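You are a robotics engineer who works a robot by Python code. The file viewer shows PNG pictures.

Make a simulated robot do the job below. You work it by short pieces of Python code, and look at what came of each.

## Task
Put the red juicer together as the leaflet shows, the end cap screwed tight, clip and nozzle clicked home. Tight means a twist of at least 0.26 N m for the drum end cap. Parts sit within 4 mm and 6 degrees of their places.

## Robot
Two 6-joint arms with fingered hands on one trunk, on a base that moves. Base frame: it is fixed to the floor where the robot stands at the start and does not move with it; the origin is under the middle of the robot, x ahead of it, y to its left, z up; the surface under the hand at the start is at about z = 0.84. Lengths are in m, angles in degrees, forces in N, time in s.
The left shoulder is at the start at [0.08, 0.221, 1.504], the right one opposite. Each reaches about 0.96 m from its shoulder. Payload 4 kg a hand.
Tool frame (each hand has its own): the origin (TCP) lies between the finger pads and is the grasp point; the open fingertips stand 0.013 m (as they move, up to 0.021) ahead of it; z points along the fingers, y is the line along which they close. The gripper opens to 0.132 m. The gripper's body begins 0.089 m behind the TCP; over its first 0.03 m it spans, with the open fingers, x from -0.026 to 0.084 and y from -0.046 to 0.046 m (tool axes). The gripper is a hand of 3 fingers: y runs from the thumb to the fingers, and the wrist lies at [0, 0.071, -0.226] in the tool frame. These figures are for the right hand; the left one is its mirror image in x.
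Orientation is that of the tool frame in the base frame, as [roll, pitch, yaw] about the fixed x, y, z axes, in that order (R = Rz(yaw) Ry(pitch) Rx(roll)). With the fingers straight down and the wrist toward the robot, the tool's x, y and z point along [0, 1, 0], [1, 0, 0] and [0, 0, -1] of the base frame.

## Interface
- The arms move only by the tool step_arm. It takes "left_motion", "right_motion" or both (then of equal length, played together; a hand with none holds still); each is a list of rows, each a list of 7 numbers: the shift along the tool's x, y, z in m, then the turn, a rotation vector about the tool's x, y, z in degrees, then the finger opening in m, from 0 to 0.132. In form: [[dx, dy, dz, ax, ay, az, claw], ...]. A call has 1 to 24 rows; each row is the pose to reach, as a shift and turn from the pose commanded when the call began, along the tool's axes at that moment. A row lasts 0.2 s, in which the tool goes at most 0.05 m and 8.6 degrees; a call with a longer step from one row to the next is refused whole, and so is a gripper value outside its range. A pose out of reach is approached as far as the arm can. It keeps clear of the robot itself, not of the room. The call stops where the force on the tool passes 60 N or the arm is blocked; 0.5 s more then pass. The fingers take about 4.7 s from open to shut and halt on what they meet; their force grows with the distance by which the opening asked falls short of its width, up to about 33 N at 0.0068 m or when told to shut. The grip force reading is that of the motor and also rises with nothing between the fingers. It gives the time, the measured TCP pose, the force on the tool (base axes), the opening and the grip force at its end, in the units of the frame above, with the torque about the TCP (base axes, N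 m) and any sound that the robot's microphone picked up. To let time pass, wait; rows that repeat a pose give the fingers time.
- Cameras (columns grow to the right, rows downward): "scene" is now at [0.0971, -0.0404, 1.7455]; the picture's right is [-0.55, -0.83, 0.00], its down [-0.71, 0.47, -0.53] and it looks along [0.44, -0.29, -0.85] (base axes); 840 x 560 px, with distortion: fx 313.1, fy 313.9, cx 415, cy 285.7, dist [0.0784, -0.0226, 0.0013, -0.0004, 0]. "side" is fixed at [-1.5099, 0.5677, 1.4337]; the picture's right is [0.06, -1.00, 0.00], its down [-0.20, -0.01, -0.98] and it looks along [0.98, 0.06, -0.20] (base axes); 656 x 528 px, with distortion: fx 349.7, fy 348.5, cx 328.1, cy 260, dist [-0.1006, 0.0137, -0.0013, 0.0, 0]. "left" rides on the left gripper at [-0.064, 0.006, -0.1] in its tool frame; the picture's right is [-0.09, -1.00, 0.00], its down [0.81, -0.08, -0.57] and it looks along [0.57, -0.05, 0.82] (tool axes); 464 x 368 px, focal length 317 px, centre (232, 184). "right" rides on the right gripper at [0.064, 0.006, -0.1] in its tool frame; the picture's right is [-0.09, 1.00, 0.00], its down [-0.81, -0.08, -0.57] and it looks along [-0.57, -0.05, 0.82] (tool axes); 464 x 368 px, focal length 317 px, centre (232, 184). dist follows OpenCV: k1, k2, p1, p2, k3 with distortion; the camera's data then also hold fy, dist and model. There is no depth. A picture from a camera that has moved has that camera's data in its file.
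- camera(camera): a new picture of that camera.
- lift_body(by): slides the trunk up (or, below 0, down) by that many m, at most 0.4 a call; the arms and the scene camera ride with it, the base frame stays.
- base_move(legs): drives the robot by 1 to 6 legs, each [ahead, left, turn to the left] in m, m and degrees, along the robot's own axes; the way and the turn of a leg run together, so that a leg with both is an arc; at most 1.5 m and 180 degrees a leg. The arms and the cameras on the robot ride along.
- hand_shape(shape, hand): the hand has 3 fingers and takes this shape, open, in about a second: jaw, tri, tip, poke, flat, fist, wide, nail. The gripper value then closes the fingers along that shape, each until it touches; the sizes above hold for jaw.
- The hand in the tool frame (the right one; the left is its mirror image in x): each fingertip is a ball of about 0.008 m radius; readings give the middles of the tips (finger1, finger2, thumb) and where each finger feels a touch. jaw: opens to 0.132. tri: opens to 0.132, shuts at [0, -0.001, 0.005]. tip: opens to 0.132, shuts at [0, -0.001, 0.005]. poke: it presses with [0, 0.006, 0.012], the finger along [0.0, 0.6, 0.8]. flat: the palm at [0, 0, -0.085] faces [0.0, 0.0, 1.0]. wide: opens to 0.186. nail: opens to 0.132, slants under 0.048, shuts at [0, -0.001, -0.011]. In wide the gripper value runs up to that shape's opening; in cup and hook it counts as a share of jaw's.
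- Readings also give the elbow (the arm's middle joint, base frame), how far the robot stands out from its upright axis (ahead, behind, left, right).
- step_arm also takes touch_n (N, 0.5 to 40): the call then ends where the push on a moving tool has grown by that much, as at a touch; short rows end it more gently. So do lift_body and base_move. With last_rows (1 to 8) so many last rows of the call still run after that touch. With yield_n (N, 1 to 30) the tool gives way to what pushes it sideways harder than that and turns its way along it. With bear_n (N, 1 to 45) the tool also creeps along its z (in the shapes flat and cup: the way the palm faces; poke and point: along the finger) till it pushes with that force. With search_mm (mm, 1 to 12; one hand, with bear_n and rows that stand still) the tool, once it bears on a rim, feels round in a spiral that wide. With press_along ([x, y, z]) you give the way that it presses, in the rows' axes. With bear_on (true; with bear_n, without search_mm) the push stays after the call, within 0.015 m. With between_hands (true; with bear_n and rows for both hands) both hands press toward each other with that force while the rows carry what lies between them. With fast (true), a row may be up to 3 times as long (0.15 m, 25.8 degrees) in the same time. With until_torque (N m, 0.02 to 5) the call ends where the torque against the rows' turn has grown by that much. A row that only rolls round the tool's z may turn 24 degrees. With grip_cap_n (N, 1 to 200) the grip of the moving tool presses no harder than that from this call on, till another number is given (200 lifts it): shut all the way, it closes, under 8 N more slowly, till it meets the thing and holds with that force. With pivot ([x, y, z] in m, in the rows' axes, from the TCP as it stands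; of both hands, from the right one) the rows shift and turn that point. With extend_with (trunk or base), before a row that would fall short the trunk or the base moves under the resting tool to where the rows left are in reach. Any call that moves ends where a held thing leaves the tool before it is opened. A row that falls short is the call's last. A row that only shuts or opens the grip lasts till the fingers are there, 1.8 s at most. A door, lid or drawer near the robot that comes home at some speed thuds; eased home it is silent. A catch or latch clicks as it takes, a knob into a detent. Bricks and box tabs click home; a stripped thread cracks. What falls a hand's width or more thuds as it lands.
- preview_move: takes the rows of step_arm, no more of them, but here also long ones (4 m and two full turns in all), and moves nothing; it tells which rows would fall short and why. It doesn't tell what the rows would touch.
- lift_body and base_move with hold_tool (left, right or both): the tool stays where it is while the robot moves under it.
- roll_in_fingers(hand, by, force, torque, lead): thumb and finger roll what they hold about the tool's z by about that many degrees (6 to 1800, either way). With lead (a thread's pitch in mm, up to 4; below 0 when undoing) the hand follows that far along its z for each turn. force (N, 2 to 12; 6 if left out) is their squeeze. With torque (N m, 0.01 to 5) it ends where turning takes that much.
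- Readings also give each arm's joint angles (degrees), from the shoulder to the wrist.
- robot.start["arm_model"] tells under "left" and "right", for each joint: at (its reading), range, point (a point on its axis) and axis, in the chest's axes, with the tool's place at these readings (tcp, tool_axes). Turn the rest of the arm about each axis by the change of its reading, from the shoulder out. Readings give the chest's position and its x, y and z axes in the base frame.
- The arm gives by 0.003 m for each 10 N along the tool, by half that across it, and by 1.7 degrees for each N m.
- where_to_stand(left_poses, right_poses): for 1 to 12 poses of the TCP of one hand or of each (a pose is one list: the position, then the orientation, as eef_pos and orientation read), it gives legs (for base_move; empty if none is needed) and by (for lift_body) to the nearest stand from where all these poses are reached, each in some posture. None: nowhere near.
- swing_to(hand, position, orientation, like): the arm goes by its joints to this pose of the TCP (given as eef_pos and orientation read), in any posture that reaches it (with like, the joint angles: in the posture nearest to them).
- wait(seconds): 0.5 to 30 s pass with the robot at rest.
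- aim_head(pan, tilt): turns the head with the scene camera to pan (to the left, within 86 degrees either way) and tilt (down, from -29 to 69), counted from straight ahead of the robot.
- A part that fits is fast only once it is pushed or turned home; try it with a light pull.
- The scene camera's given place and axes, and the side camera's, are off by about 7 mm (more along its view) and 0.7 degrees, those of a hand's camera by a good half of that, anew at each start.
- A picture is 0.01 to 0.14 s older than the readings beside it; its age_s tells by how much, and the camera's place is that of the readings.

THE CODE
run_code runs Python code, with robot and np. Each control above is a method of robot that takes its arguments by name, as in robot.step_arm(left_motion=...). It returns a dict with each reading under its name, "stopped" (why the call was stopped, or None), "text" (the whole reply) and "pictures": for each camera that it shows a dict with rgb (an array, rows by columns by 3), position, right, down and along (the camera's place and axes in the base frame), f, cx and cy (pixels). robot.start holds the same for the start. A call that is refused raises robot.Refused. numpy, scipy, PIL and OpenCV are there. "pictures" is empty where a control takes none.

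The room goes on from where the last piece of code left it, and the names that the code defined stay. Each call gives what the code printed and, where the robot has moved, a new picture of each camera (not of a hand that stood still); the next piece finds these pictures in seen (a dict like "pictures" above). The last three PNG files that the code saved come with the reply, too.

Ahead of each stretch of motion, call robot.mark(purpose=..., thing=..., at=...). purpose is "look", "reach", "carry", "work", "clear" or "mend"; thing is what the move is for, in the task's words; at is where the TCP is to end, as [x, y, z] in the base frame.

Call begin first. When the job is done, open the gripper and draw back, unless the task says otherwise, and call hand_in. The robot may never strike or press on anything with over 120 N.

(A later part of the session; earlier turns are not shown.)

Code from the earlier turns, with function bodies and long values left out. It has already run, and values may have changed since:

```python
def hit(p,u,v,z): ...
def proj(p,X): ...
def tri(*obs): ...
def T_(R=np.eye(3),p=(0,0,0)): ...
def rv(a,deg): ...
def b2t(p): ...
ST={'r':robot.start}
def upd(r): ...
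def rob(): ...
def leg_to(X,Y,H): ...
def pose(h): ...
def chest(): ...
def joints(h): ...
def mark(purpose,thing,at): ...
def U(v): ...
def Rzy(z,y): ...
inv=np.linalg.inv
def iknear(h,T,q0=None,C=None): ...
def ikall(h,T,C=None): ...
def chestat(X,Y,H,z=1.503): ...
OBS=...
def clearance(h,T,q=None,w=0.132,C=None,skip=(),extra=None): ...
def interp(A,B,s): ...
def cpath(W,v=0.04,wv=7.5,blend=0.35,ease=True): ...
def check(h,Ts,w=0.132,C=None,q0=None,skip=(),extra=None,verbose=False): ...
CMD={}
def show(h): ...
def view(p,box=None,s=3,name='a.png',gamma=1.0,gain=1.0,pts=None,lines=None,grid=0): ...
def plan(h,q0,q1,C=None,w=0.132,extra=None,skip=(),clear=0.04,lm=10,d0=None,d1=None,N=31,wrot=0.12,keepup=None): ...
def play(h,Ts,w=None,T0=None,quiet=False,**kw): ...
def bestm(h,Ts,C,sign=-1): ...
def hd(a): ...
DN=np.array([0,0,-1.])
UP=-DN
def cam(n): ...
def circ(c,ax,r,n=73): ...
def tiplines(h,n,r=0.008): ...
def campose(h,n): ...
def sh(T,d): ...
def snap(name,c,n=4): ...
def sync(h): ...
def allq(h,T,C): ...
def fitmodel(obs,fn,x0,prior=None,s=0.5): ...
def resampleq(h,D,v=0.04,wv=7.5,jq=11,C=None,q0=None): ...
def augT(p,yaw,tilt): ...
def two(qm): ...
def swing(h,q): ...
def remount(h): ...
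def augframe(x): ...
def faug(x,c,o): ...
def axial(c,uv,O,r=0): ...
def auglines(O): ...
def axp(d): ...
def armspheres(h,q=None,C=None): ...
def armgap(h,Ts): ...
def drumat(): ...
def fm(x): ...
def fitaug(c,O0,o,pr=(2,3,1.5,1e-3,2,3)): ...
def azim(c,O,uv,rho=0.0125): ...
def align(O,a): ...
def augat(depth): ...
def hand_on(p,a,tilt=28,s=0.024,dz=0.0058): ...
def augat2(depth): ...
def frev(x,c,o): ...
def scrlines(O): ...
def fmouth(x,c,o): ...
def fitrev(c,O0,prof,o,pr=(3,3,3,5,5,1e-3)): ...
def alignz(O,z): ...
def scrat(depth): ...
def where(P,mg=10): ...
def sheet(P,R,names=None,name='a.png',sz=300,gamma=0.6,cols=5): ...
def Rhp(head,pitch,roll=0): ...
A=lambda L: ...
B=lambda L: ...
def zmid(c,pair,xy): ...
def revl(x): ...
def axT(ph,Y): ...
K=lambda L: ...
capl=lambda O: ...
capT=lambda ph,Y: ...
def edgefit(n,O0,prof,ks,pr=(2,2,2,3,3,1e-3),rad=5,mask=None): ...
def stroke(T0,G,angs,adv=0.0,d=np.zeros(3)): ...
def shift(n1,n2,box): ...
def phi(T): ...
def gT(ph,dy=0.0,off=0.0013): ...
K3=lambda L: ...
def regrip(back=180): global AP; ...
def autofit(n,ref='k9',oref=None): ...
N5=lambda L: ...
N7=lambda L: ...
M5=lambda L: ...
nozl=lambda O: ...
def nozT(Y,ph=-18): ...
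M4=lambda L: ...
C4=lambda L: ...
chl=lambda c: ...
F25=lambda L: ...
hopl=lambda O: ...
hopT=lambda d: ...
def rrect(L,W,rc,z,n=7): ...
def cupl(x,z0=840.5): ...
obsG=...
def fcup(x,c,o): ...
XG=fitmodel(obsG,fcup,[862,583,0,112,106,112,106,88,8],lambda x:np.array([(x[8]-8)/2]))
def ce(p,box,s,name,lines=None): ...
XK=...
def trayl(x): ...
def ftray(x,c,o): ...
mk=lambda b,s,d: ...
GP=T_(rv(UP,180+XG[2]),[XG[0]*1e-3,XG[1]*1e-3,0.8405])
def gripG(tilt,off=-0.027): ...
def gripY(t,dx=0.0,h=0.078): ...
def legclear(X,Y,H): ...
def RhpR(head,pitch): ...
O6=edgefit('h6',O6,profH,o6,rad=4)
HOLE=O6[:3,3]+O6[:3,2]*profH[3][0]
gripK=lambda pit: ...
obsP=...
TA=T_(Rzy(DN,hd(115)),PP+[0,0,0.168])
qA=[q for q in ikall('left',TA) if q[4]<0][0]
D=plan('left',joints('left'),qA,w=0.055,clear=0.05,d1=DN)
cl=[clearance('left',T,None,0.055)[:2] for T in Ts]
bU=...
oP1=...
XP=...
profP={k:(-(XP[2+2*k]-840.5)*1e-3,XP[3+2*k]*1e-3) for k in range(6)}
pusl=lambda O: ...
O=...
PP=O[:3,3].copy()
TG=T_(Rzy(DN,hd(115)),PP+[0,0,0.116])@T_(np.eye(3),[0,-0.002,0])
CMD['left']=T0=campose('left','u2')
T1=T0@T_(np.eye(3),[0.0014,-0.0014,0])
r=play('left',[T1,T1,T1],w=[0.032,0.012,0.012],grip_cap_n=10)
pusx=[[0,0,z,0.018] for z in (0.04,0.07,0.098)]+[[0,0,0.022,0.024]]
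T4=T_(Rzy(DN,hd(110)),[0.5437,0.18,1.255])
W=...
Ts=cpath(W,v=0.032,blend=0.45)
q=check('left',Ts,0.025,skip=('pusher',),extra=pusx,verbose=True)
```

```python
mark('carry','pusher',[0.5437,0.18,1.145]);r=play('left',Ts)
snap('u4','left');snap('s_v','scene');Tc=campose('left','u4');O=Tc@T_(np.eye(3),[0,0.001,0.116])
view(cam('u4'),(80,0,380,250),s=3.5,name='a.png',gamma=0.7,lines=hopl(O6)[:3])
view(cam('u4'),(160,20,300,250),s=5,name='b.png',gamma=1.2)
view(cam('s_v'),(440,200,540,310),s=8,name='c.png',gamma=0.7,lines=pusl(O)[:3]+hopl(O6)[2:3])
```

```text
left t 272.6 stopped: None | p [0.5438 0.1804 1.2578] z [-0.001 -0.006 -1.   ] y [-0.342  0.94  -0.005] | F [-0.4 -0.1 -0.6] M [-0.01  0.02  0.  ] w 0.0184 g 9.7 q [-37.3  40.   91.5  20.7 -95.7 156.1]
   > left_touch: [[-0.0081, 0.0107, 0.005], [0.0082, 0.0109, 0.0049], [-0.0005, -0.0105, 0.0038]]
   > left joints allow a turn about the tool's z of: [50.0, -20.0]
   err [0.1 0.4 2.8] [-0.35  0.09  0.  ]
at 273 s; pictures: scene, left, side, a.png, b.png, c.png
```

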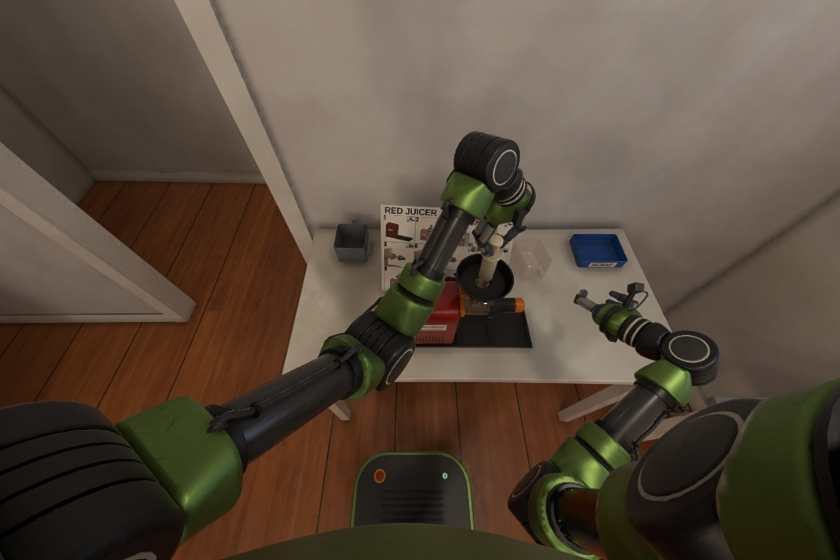

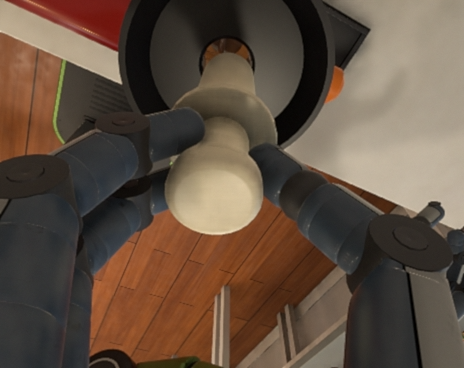

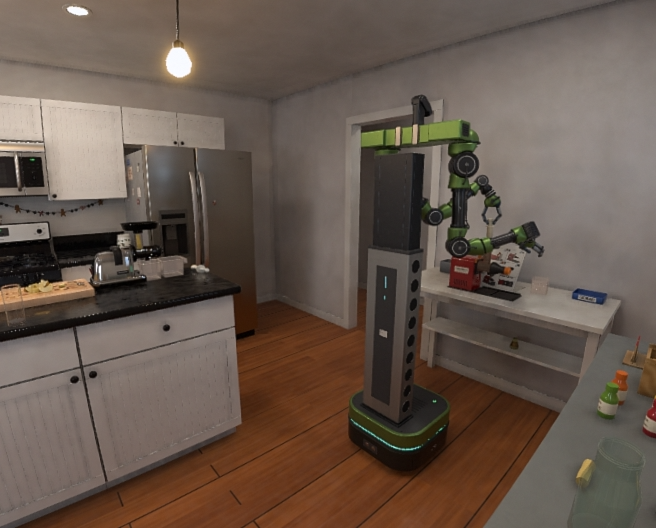

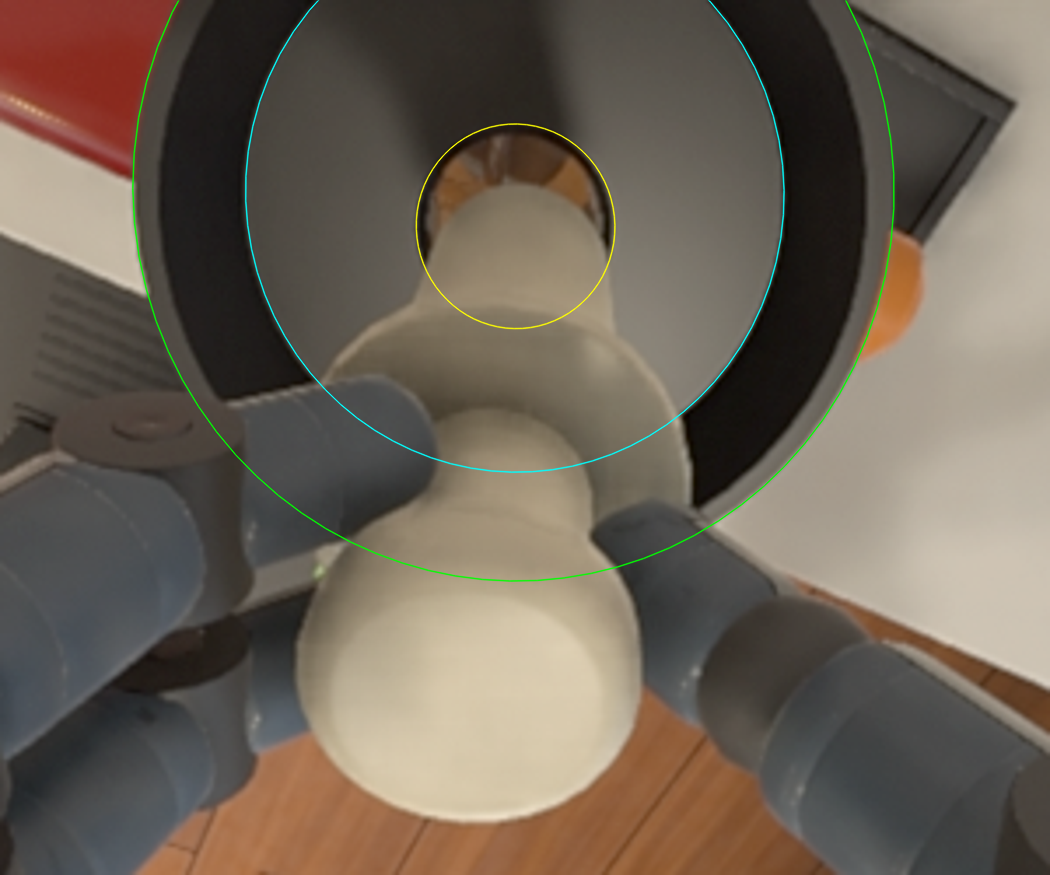

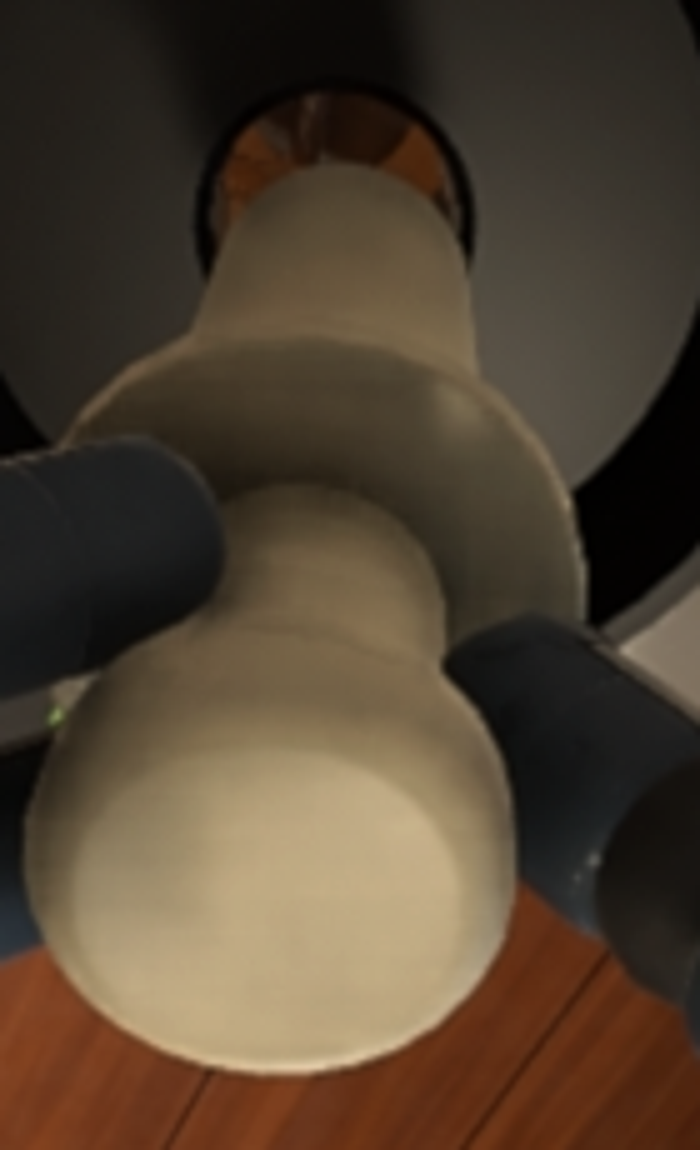

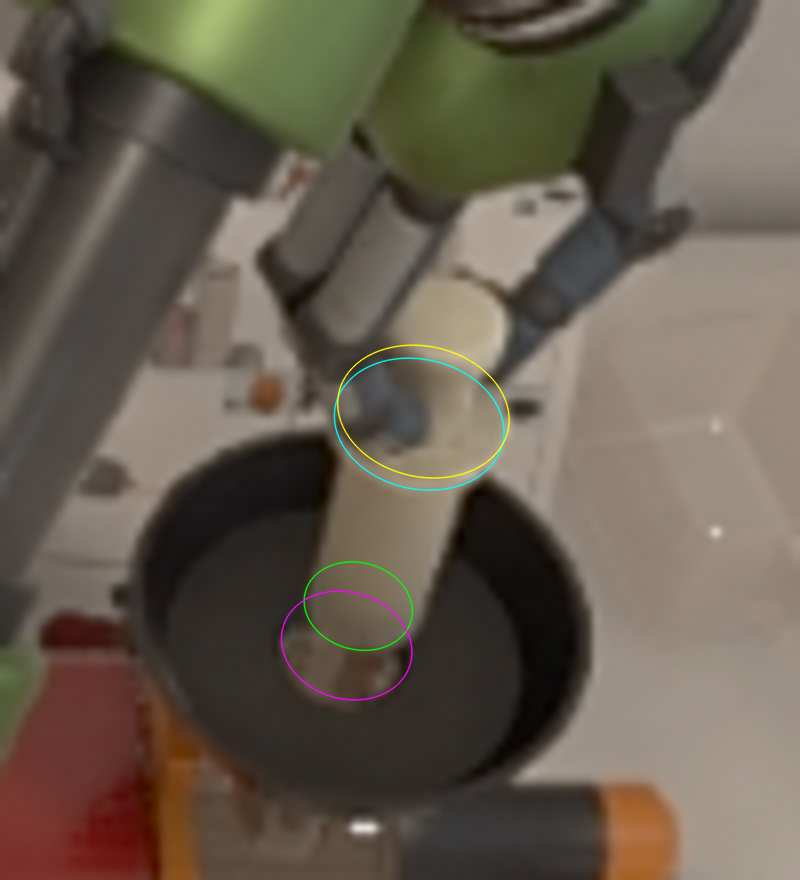

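```python
oP4=mk((160,20),5,{0:[(345,163),(290,177),(245,215),(400,177),(445,222)],2:[(315,338),(200,355),(110,410),(430,362),(520,430),(570,510),(587,595)],3:[(315,482),(250,498),(385,503),(430,555),(444,610)],5:[(25,860),(518,860)]})
O=fitrev(cam('u4'),Tc@T_(np.eye(3),[0,0.001,0.116]),profP,oP4,pr=(4,4,1,4,4,1e-3));GU=inv(Tc)@O;print(GU[:3,3]*1e3,GU[:3,2],O[:3,3],O[:3,2])
view(cam('u4'),(160,20,300,250),s=4,name='b.png',gamma=1.2,lines=pusl(O))
GU[:3,:3]=Rzy(GU[:3,2],[0,1,0]);CMD['left']=Tc
CU=U([0.002,-0.014,1]);pusT=lambda d:T_(Rzy(-CU,hd(110)),HOLE+CU*d)@inv(GU)
if np.abs(GU[:2,2]).max()<0.06:
    Ts=[pusT(d) for d in (0.018,0.011,0.006,0.002,-0.002,-0.006,-0.011,-0.016)]
    r=play('left',Ts,touch_n=3)
    if not r['bad']:
        Ts=[pusT(d) for d in list(np.arange(-0.021,-0.082,-0.005))+[-0.084,-0.0865,-0.089,-0.0915,-0.094]]
        r=play('left',Ts,touch_n=3)
    snap('u5','left');snap('s_w','scene');O=campose('left','u5')@GU;print(O[:3,3],(pose('left')@GU)[:3,3])
    view(cam('u5'),(100,20,360,260),s=4,name='a.png',gamma=0.7,lines=hopl(O6)[:3])
    view(cam('s_w'),(440,230,540,320),s=8,name='c.png',gamma=0.7)
```

```text
[ 2.46 -2.51  0.78  1.61  1.08  0.  ] [-0.2 -0.  -0.3  0.   0.8  0.4  0.4  0.7 -0.6 -0.2 -0.2 -0.3 -0.5  0.8 -0.9 -0.2 -0.1 -0.5  2.4]
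[  2.4574  -1.5075 116.7766] [ 0.0189 -0.0281  0.9994] [0.5421 0.1772 1.141 ] [-0.0107 -0.0383 -0.9992]
left t 275.0 stopped: None | p [0.5439 0.176  1.2164] z [ 0.007  0.047 -0.999] y [-0.343  0.939  0.042] | F [-0.4 -0.5  0.1] M [ 0.03  0.01 -0.01] w 0.0184 g 9.9 q [-38.8  37.8  88.1  17.5 -91.8 154.2]
   > left_touch: [[-0.0079, 0.0106, 0.0047], [0.0081, 0.0114, 0.0058], [-0.0003, -0.0093, 0.003]]
   > left joints allow a turn about the tool's z of: [60.0, -20.0]
   err [-0.9 -0.8 -0.8] [ 0.01 -0.05  0.05]
left t 279.4 stopped: stopped in row 18 (left hand): the force on the tool changed by as much as was asked; the commanded pose now lies on the row's line, as far along as the tool got | p [0.5446 0.1768 1.1414] z [ 0.007  0.047 -0.999] y [-0.343  0.939  0.042] | F [-0.6  1.5  0.7] M [ 0.02 -0.01 -0.01] w 0.0185 g 10.3 q [-38.7  32.8  83.3  17.7 -82.5 151.2]
   > left_touch: [[-0.0077, 0.0111, 0.0053], [0.0077, 0.0125, 0.0048], [-0.0005, -0.0095, 0.0032]]
   > left joints allow a turn about the tool's z of: [70.0, -20.0]
   > stopped in row 18 (left hand): the force on the tool changed by as much as was asked; the commanded pose now lies on the row's line, as far along as the tool got
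   err [-0.1 -1.1  2.2] [ 0.01 -0.05  0.05]
[0.5435 0.1802 1.0241] [0.5436 0.18   1.0246]
at 279 s; pictures: scene, left, side, b.png, a.png, c.png
```

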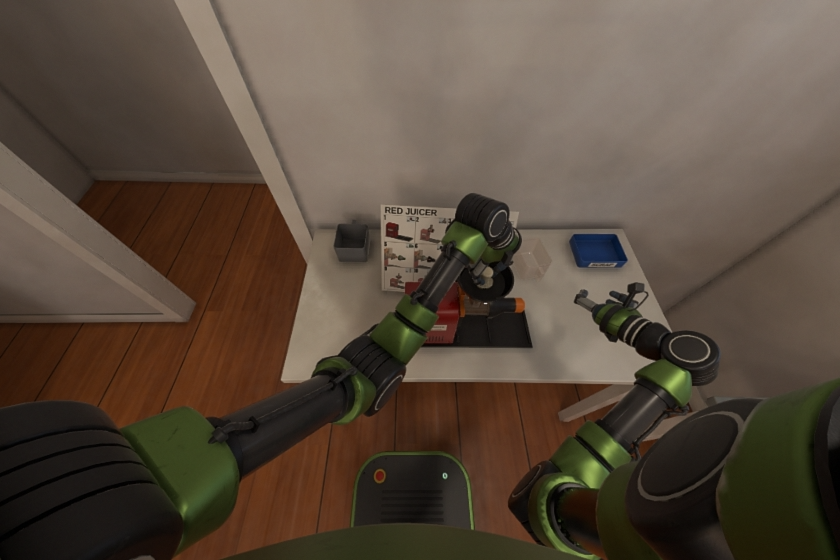

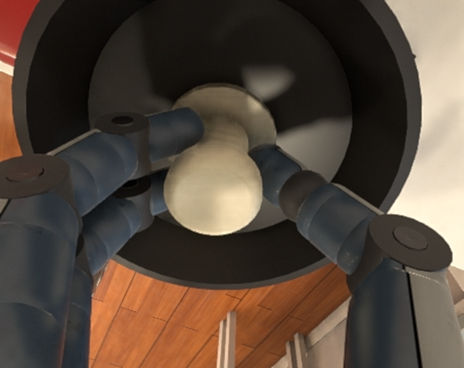

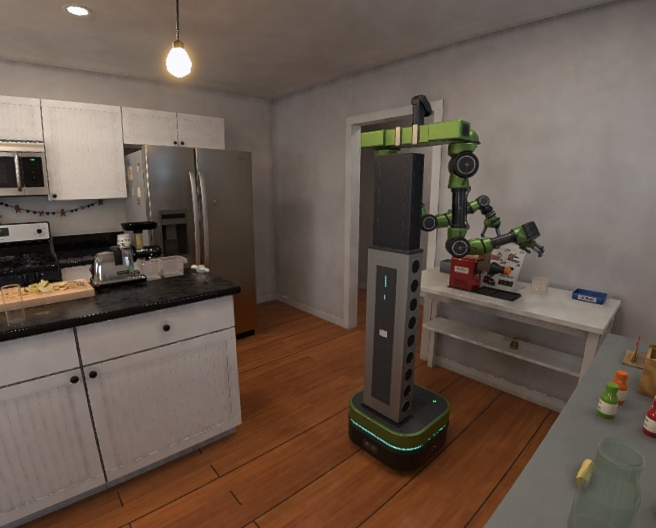

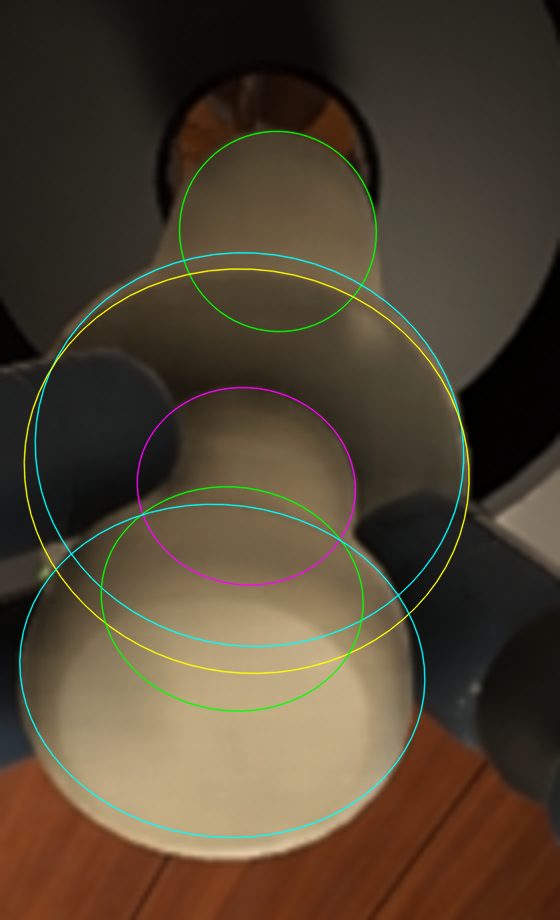

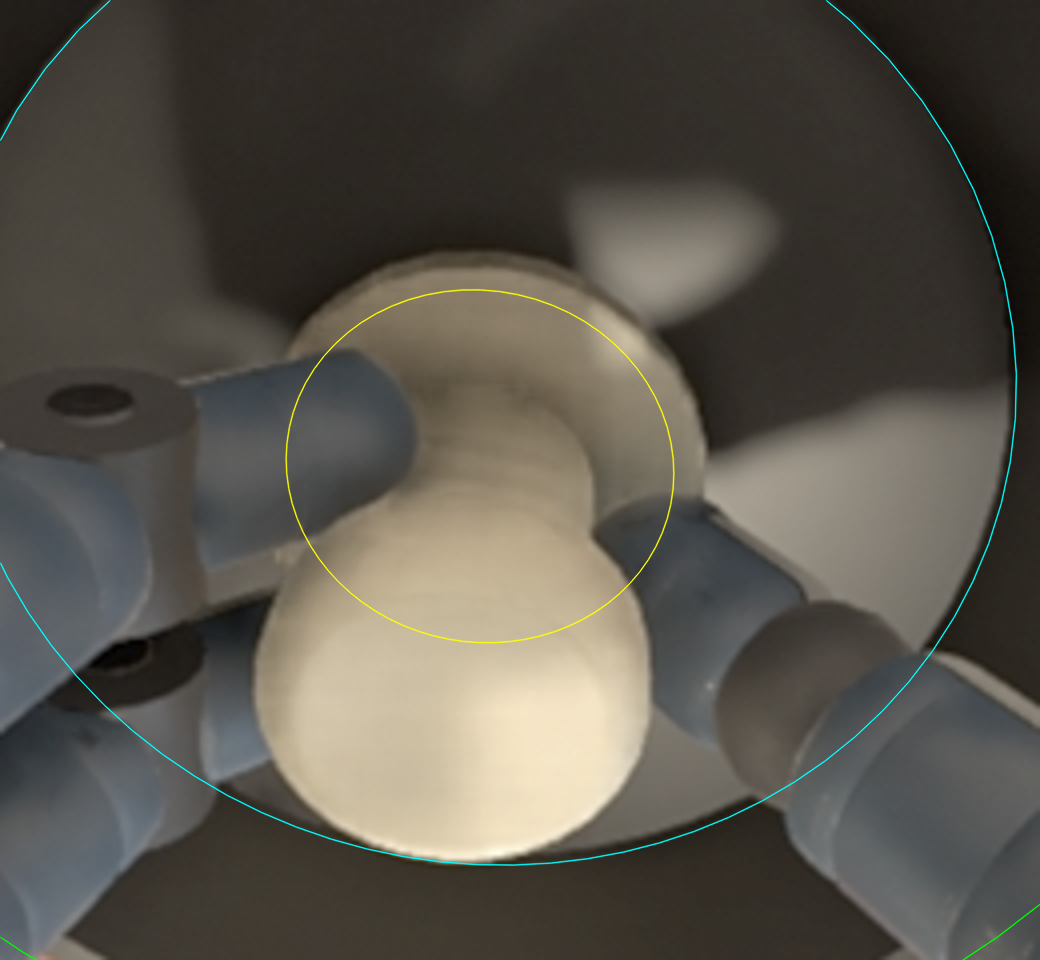

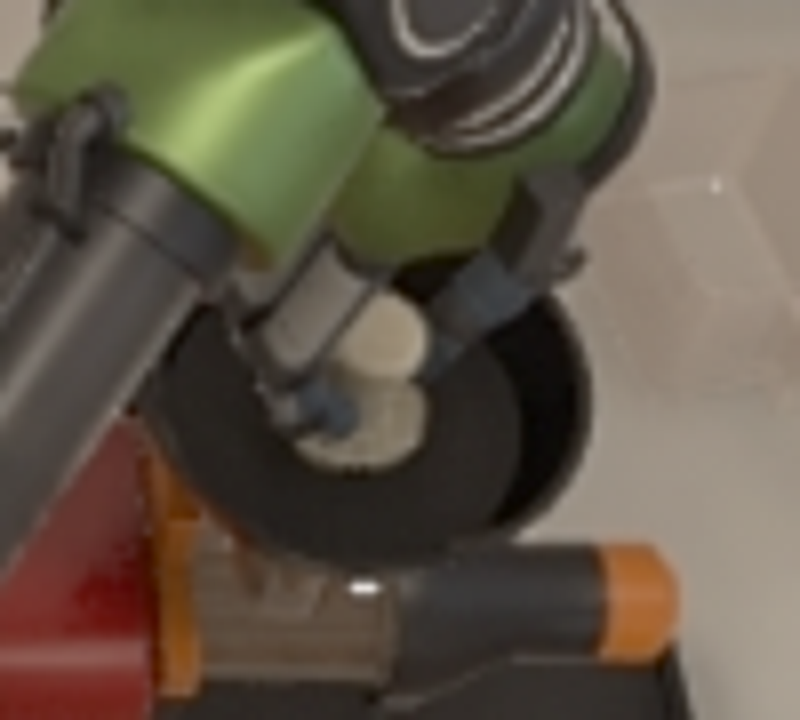

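```python
OBS.pop('pusher');OBS['knob']=([0.526,0.163,1.14],[0.561,0.198,1.168])
gY=gripY(1.5,0.001,0.074)
for X in (0.2,0.23,0.26):
    print(X,[(Y,H,bestm('left',[GP@gY,sh(GP@gY,[-0.01,0,0.04])],chestat(X,Y,H,1.548),-1),round(legclear(X,Y,H),3)) for Y in (0.33,0.36) for H in (-10,0,10)])
T0=sync('left');T1=sh(T0,[0,0,0.055]);TW=T_((GP@gY)[:3,:3],[0.54,0.63,1.0])
q1=iknear('left',T1,joints('left'));print(allq('left',TW,chest()));qW=[q for q in ikall('left',TW) if q[4]<0][0]
D=plan('left',q1,qW,w=0.13,clear=0.05,d0=[0,1,0.7])
Ts=resampleq('left',[T0,interp(T0,T1,.5)]+D,v=0.04,wv=7.5);q=check('left',Ts,0.1);print([clearance('left',T,None,0.13)[:2] for T in Ts])
```

```text
0.2 [(0.33, -10, 13.4, np.float64(0.119)), (0.33, 0, -99, np.float64(0.101)), (0.33, 10, -99, np.float64(0.093)), (0.36, -10, 16.3, np.float64(0.09)), (0.36, 0, -99, np.float64(0.073)), (0.36, 10, -99, np.float64(0.066))]
0.23 [(0.33, -10, 15.7, np.float64(0.114)), (0.33, 0, 11.3, np.float64(0.094)), (0.33, 10, -99, np.float64(0.081)), (0.36, -10, 17.2, np.float64(0.085)), (0.36, 0, 13.9, np.float64(0.064)), (0.36, 10, -99, np.float64(0.053))]
0.26 [(0.33, -10, 13.1, np.float64(0.109)), (0.33, 0, 17.1, np.float64(0.09)), (0.33, 10, 6.5, np.float64(0.073)), (0.36, -10, 14.9, np.float64(0.079)), (0.36, 0, 18.8, np.float64(0.06)), (0.36, 10, 9.2, np.float64(0.044))]
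[[14, 16, 84, 41, -108, 86], [14, 16, 84, -139, 108, -94]]
rows 16 margin (6.8, 15) clear (0.0027, 'hopper', 2, 0) max joint step 9.0 end [  14.   16.   84.   41. -108.   86.]
[(0.0021, 'hopper'), (0.0405, 'hopper'), (0.0457, 'knob'), (0.0498, 'knob'), (0.0475, 'knob'), (0.0535, 'hopper'), (0.0471, 'hopper'), (0.0618, 'hopper'), (0.0896, 'hopper'), (0.0659, 'motor'), (0.0495, 'motor'), (0.0564, 'motor'), (0.0816, 'motor'), (0.1132, 'motor'), (0.13, 'leaf1'), (0.1402, 'leaf1')]
at 279 s; pictures: none, as the robot has not moved
```

```python
TW=T_((GP@gripY(-8))[:3,:3],[0.565,0.65,1.0]);qW=[q for q in ikall('left',TW) if q[4]<0][0]
D=plan('left',q1,qW,w=0.13,clear=0.05,d0=[0,1,0.7])
Ts=resampleq('left',[T0,interp(T0,T1,.5)]+D,v=0.04,wv=7.5);q=check('left',Ts[1:],0.1)
C2=chestat(0.25,0.33,0,1.548);dT=C2@inv(chest())
cr=clearance('right',dT@pose('right'),joints('right'),0.045,C2);clf=clearance('left',dT@TW,qW,0.132,C2);print(cr,clf,b2t(ST['r']['right_elbow']))
if q is not None and cr[0]>0.04 and clf[0]>0.03:
    mark('clear','pusher',T1[:3,3]);r=play('left',[T0],w=0.046,grip_cap_n=200,quiet=True)
    mark('reach','grey cup',(GP@gY)[:3,3])
    r=play('left',Ts,w=[0.048,0.05]+list(np.linspace(0.056,0.132,len(Ts)-2)))
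    if not r['bad']:
        r=upd(robot.base_move(legs=[leg_to(0.25,0.332,0)]));CMD.clear();show('left');print(rob(),chest()[:3,3])
        snap('y0','left');snap('v1','right');snap('s_x','scene')
        view(cam('y0'),s=2,name='a.png',gamma=0.8,lines=cupl(XG))
        view(cam('s_x'),(290,230,560,420),s=4,name='b.png',gamma=0.7,lines=cupl(XG)[:1])
```

```text
rows 15 margin (12.1, 13) clear (0.0344, 'knob', 0, 0) max joint step 8.6 end [  17.   15.   85.   42. -103.   78.]
(0.0638, 'hopper', 20) (0.0607, 'grey', 2) [0.0809 0.1421 1.1748]
left t 285.1 stopped: None | p [0.5651 0.6468 1.0032] z [ 0.139 -0.003 -0.99 ] y [ 0.011  1.    -0.002] | F [-0.7  0.2 -0.2] M [0.01 0.01 0.05] w 0.131 g 0.0 q [  16.4   14.5   87.1   41.6 -103.6   79.5]
   > left joints allow a turn about the tool's z of: [20.0, -90.0]
   err [-0.6 -2.   2.9] [ 0.1   0.2  -0.08]
left t 287.3 stopped: None | p [0.8139 0.6139 1.0043] z [ 0.141 -0.001 -0.99 ] y [0.007 1.    0.   ] | F [ 1.4 -0.3  0.2] M [-0.03 -0.03 -0.02] w 0.131 g 0.0 q [  16.5   14.4   87.3   41.7 -103.7   79.5]
[0.2493 0.3326 0.1   ] [0.2494 0.3283 1.551 ]
at 287 s; pictures: scene, right, left, side, a.png, b.png
```

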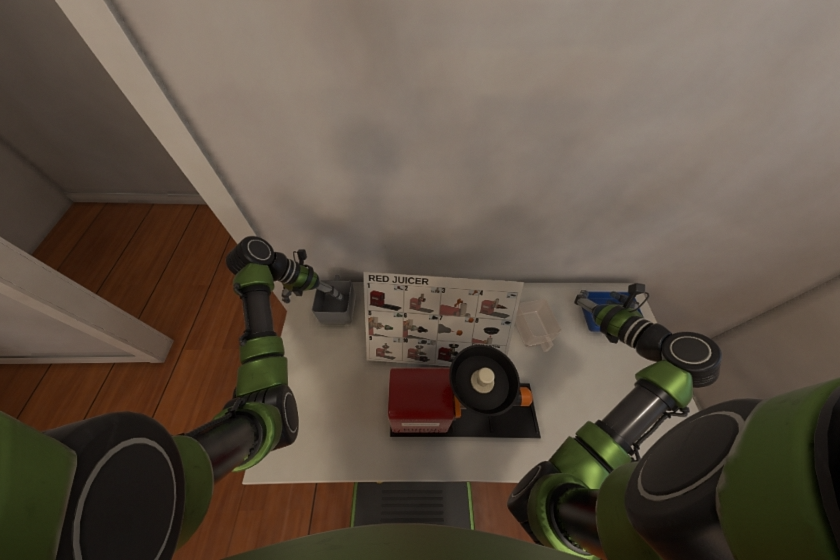

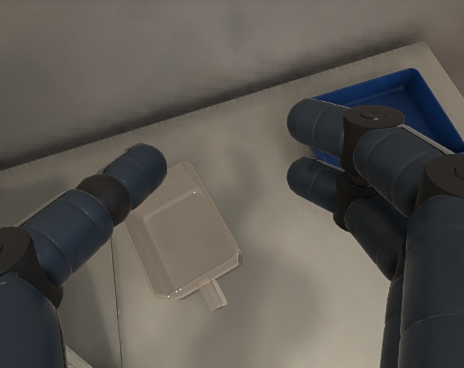

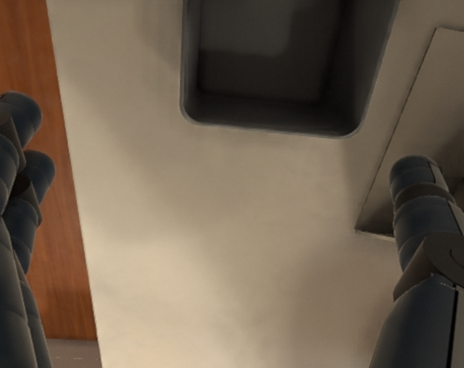

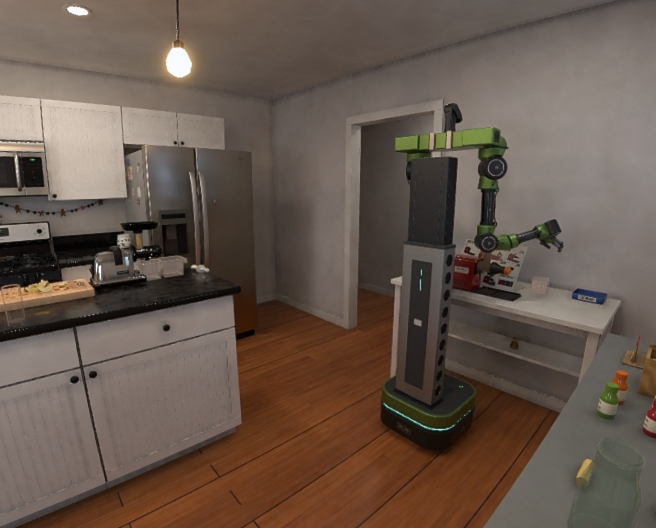

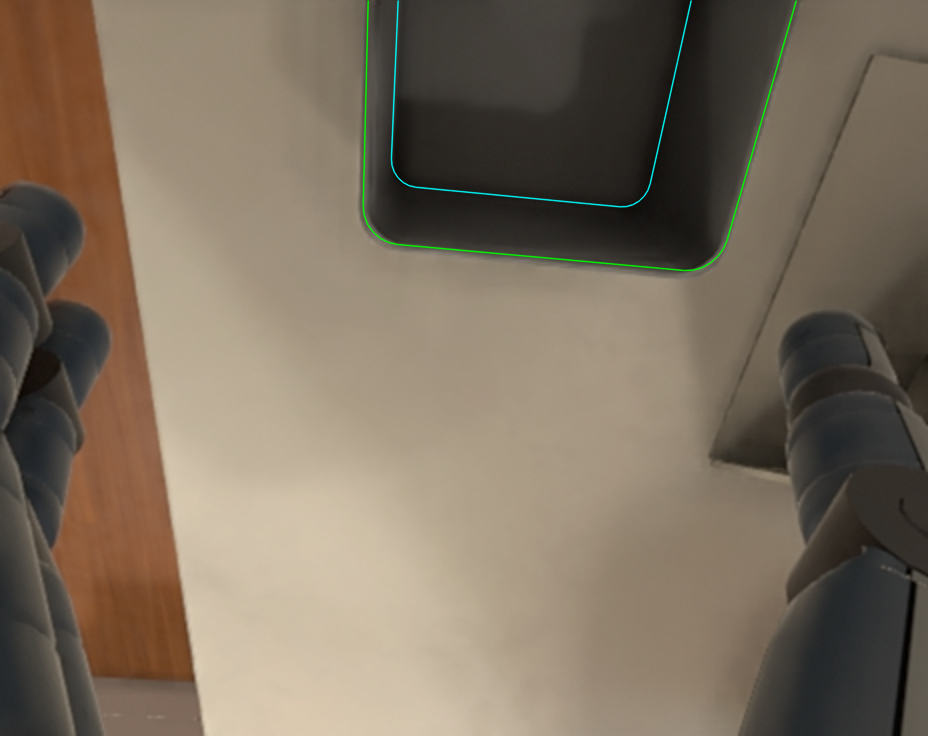

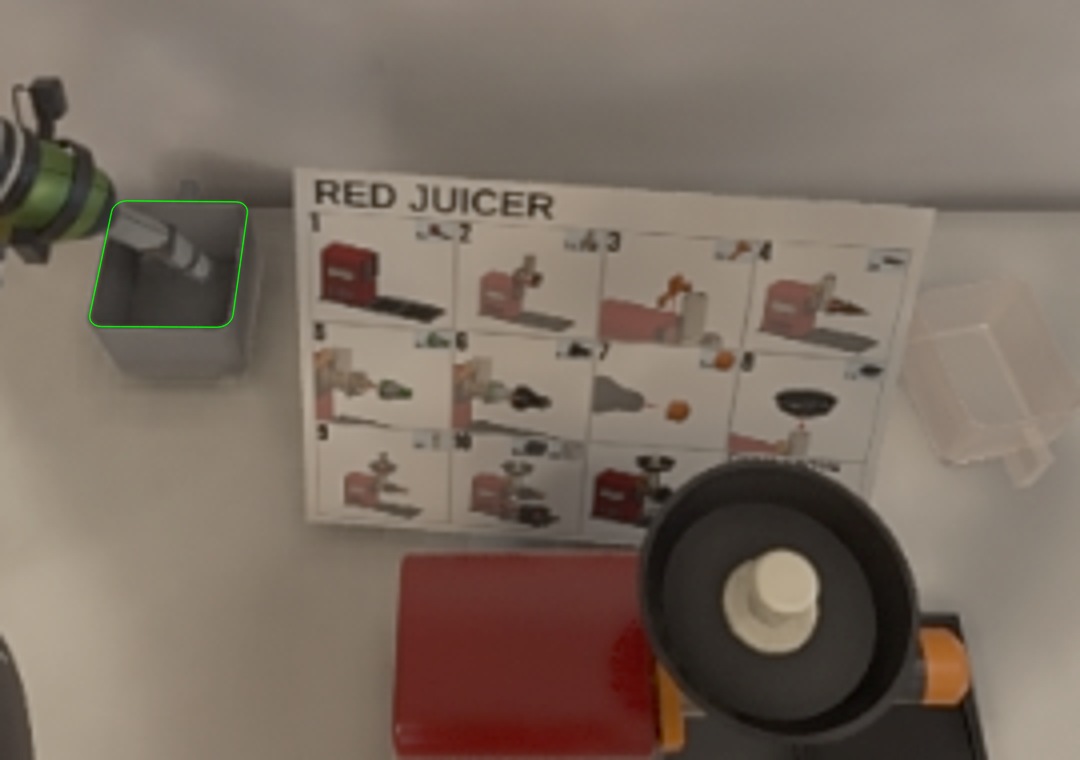

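```python
bY=(165,0,415,150);view(cam('y0'),bY,s=5,name='a.png',gamma=0.7)
c=cam('v1');print(hit(c,20,164,0.8405),hit(c,420,43,0.8405));c=cam('s_x');print('leaflet top-left',tri((c,363.4,271.8),(cam('s_j'),200.5,203)))
ce(cam('v1'),(115,150,265,320),6,'b.png',cupl(XK))
T0=pose('left');TG=GP@gY
Ts=cpath([T0,sh(TG,[-0.004,0,0.045]),TG],v=0.016,wv=3);q=check('left',Ts,0.132,skip=('grey',),verbose=True)
```

```text
[0.9722 0.1502 0.8405] [ 0.9681 -0.4576  0.8405]
leaflet top-left (array([0.8331, 0.4591, 1.0994]), [0.0006321352216743443, 0.0006321352216744759])
0 [0.8185 0.6109 0.9998] [  16.   16.   83.   41. -102.   79.] (0.0622, 'leaf3', 2)
1 [0.8276 0.6049 0.9907] [  15.   18.   79.   41. -101.   80.] (0.0574, 'leaf3', 5)
2 [0.8368 0.599  0.9817] [  13.   21.   74.   40. -100.   80.] (0.0528, 'leaf3', 5)
3 [0.8458 0.593  0.9726] [ 12.  24.  68.  40. -99.  80.] (0.0406, 'wall', 14)
4 [0.8539 0.5879 0.9622] [ 11.  26.  62.  39. -97.  80.] (0.0294, 'wall', 14)
5 [0.8595 0.5847 0.9497] [ 11.  29.  56.  39. -95.  79.] (0.022, 'wall', 14)
6 [0.8613 0.5843 0.9357] [ 11.  30.  52.  39. -92.  77.] (0.02, 'wall', 14)
7 [0.8626 0.5843 0.9216] [ 11.  31.  48.  39. -90.  75.] (0.0187, 'wall', 14)
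8 [0.8632 0.5843 0.9145] [ 11.  32.  45.  39. -88.  74.] (0.0181, 'wall', 14)
rows 9 margin (12.5, 0) clear (0.0181, 'wall', 14, 8) max joint step 6.0 end [ 11.  32.  45.  39. -88.  74.]
at 287 s; pictures: a.png, b.png
```

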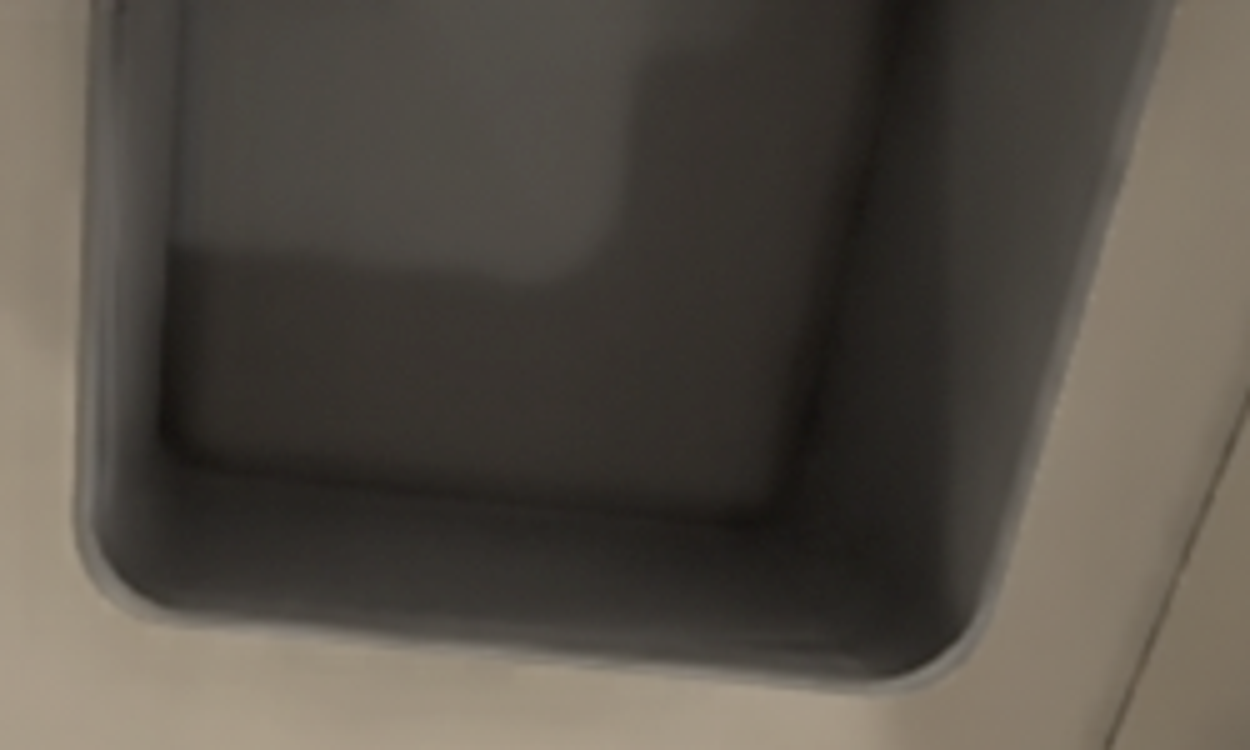

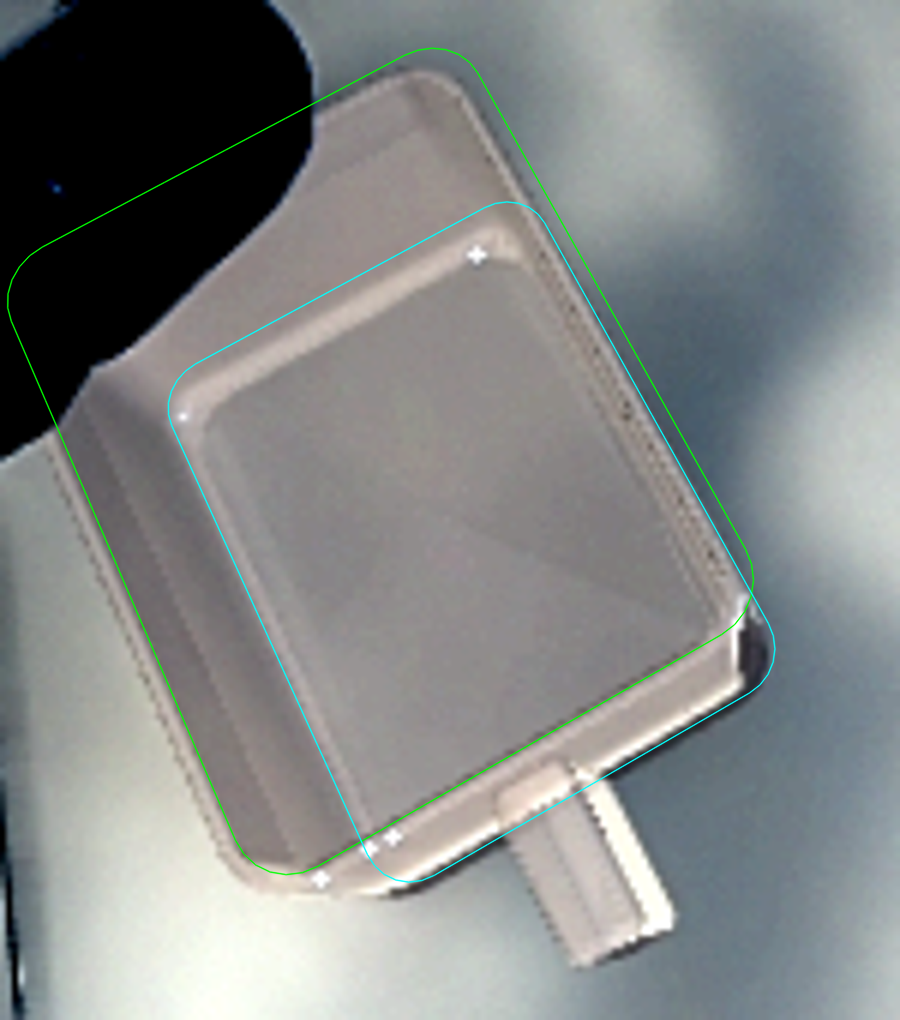

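```python
obsG['y0']=mk(bY,5,{0:[(88,20),(81,260),(74,500),(100,590),(180,628),(500,661),(860,696),(945,680),(993,610),(1080,340),(1172,20)]})
obsG['g1'][0]=obsG['g1'][0][[0,1,2,5,6,7,8,9]]
XG=fitmodel(obsG,fcup,XG,lambda x:np.array([(x[8]-10)/2,(x[3]-x[5])/0.7,(x[4]-x[6])/0.7]))
GP=T_(rv(UP,180+XG[2]),[XG[0]*1e-3,XG[1]*1e-3,0.8405]);TG=GP@gY
T0=sync('left');T1=sh(TG,[-0.002,0,0.033])
r=play('left',cpath([T0,sh(TG,[-0.006,0,0.05]),T1],v=0.02,wv=3),w=0.132)
snap('y1','left');CMD['left']=Tc=campose('left','y1');print((Tc[:3,3]-T1[:3,3])*1e3)
r=play('left',[interp(T1,TG,s) for s in (0.1,0.4,0.7,1)],touch_n=4)
snap('y2','left');view(cam('y2'),s=2.5,name='a.png',gamma=0.7,lines=cupl(XG)+tiplines('left','y2'));print((inv(GP)@campose('left','y2'))[:3,3])
```

```text
[863.83 583.95  -0.9  116.57 110.76 116.1  109.63  83.34  11.63] 
+- [0.57 0.45 0.18 0.96 0.38 1.08 0.72 0.39 0.59] max res px 0.9 nz 1.58
left t 288.9 stopped: None | p [0.8653 0.5851 0.9459] z [-0.026 -0.001 -1.   ] y [ 0.017  1.    -0.002] | F [-0.3  0.5 -0.4] M [0.01 0.01 0.  ] w 0.131 g 0.0 q [ 11.   28.3  57.3  38.9 -95.3  78.7]
   > left joints allow a turn about the tool's z of: [260.0, -80.0]
   err [ 4.5  1.1 -1.6] [-0.1  0.  -0.1]
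[ 4.9424  0.9464 -1.9007]
left t 290.9 stopped: None | p [0.8598 0.5839 0.9149] z [-0.026 -0.001 -1.   ] y [ 0.017  1.    -0.002] | F [ 0.2 -0.2  0.3] M [ 0.03 -0.   -0.04] w 0.131 g 0.1 q [ 10.9  28.9  51.   38.8 -90.9  75.2]
   > left joints allow a turn about the tool's z of: [40.0, -90.0]
   err [-3.  -0.   0.4] [-0.1  0.  -0.1]
[0.0034 0.0009 0.0739]
at 291 s; pictures: scene, left, side, a.png
```

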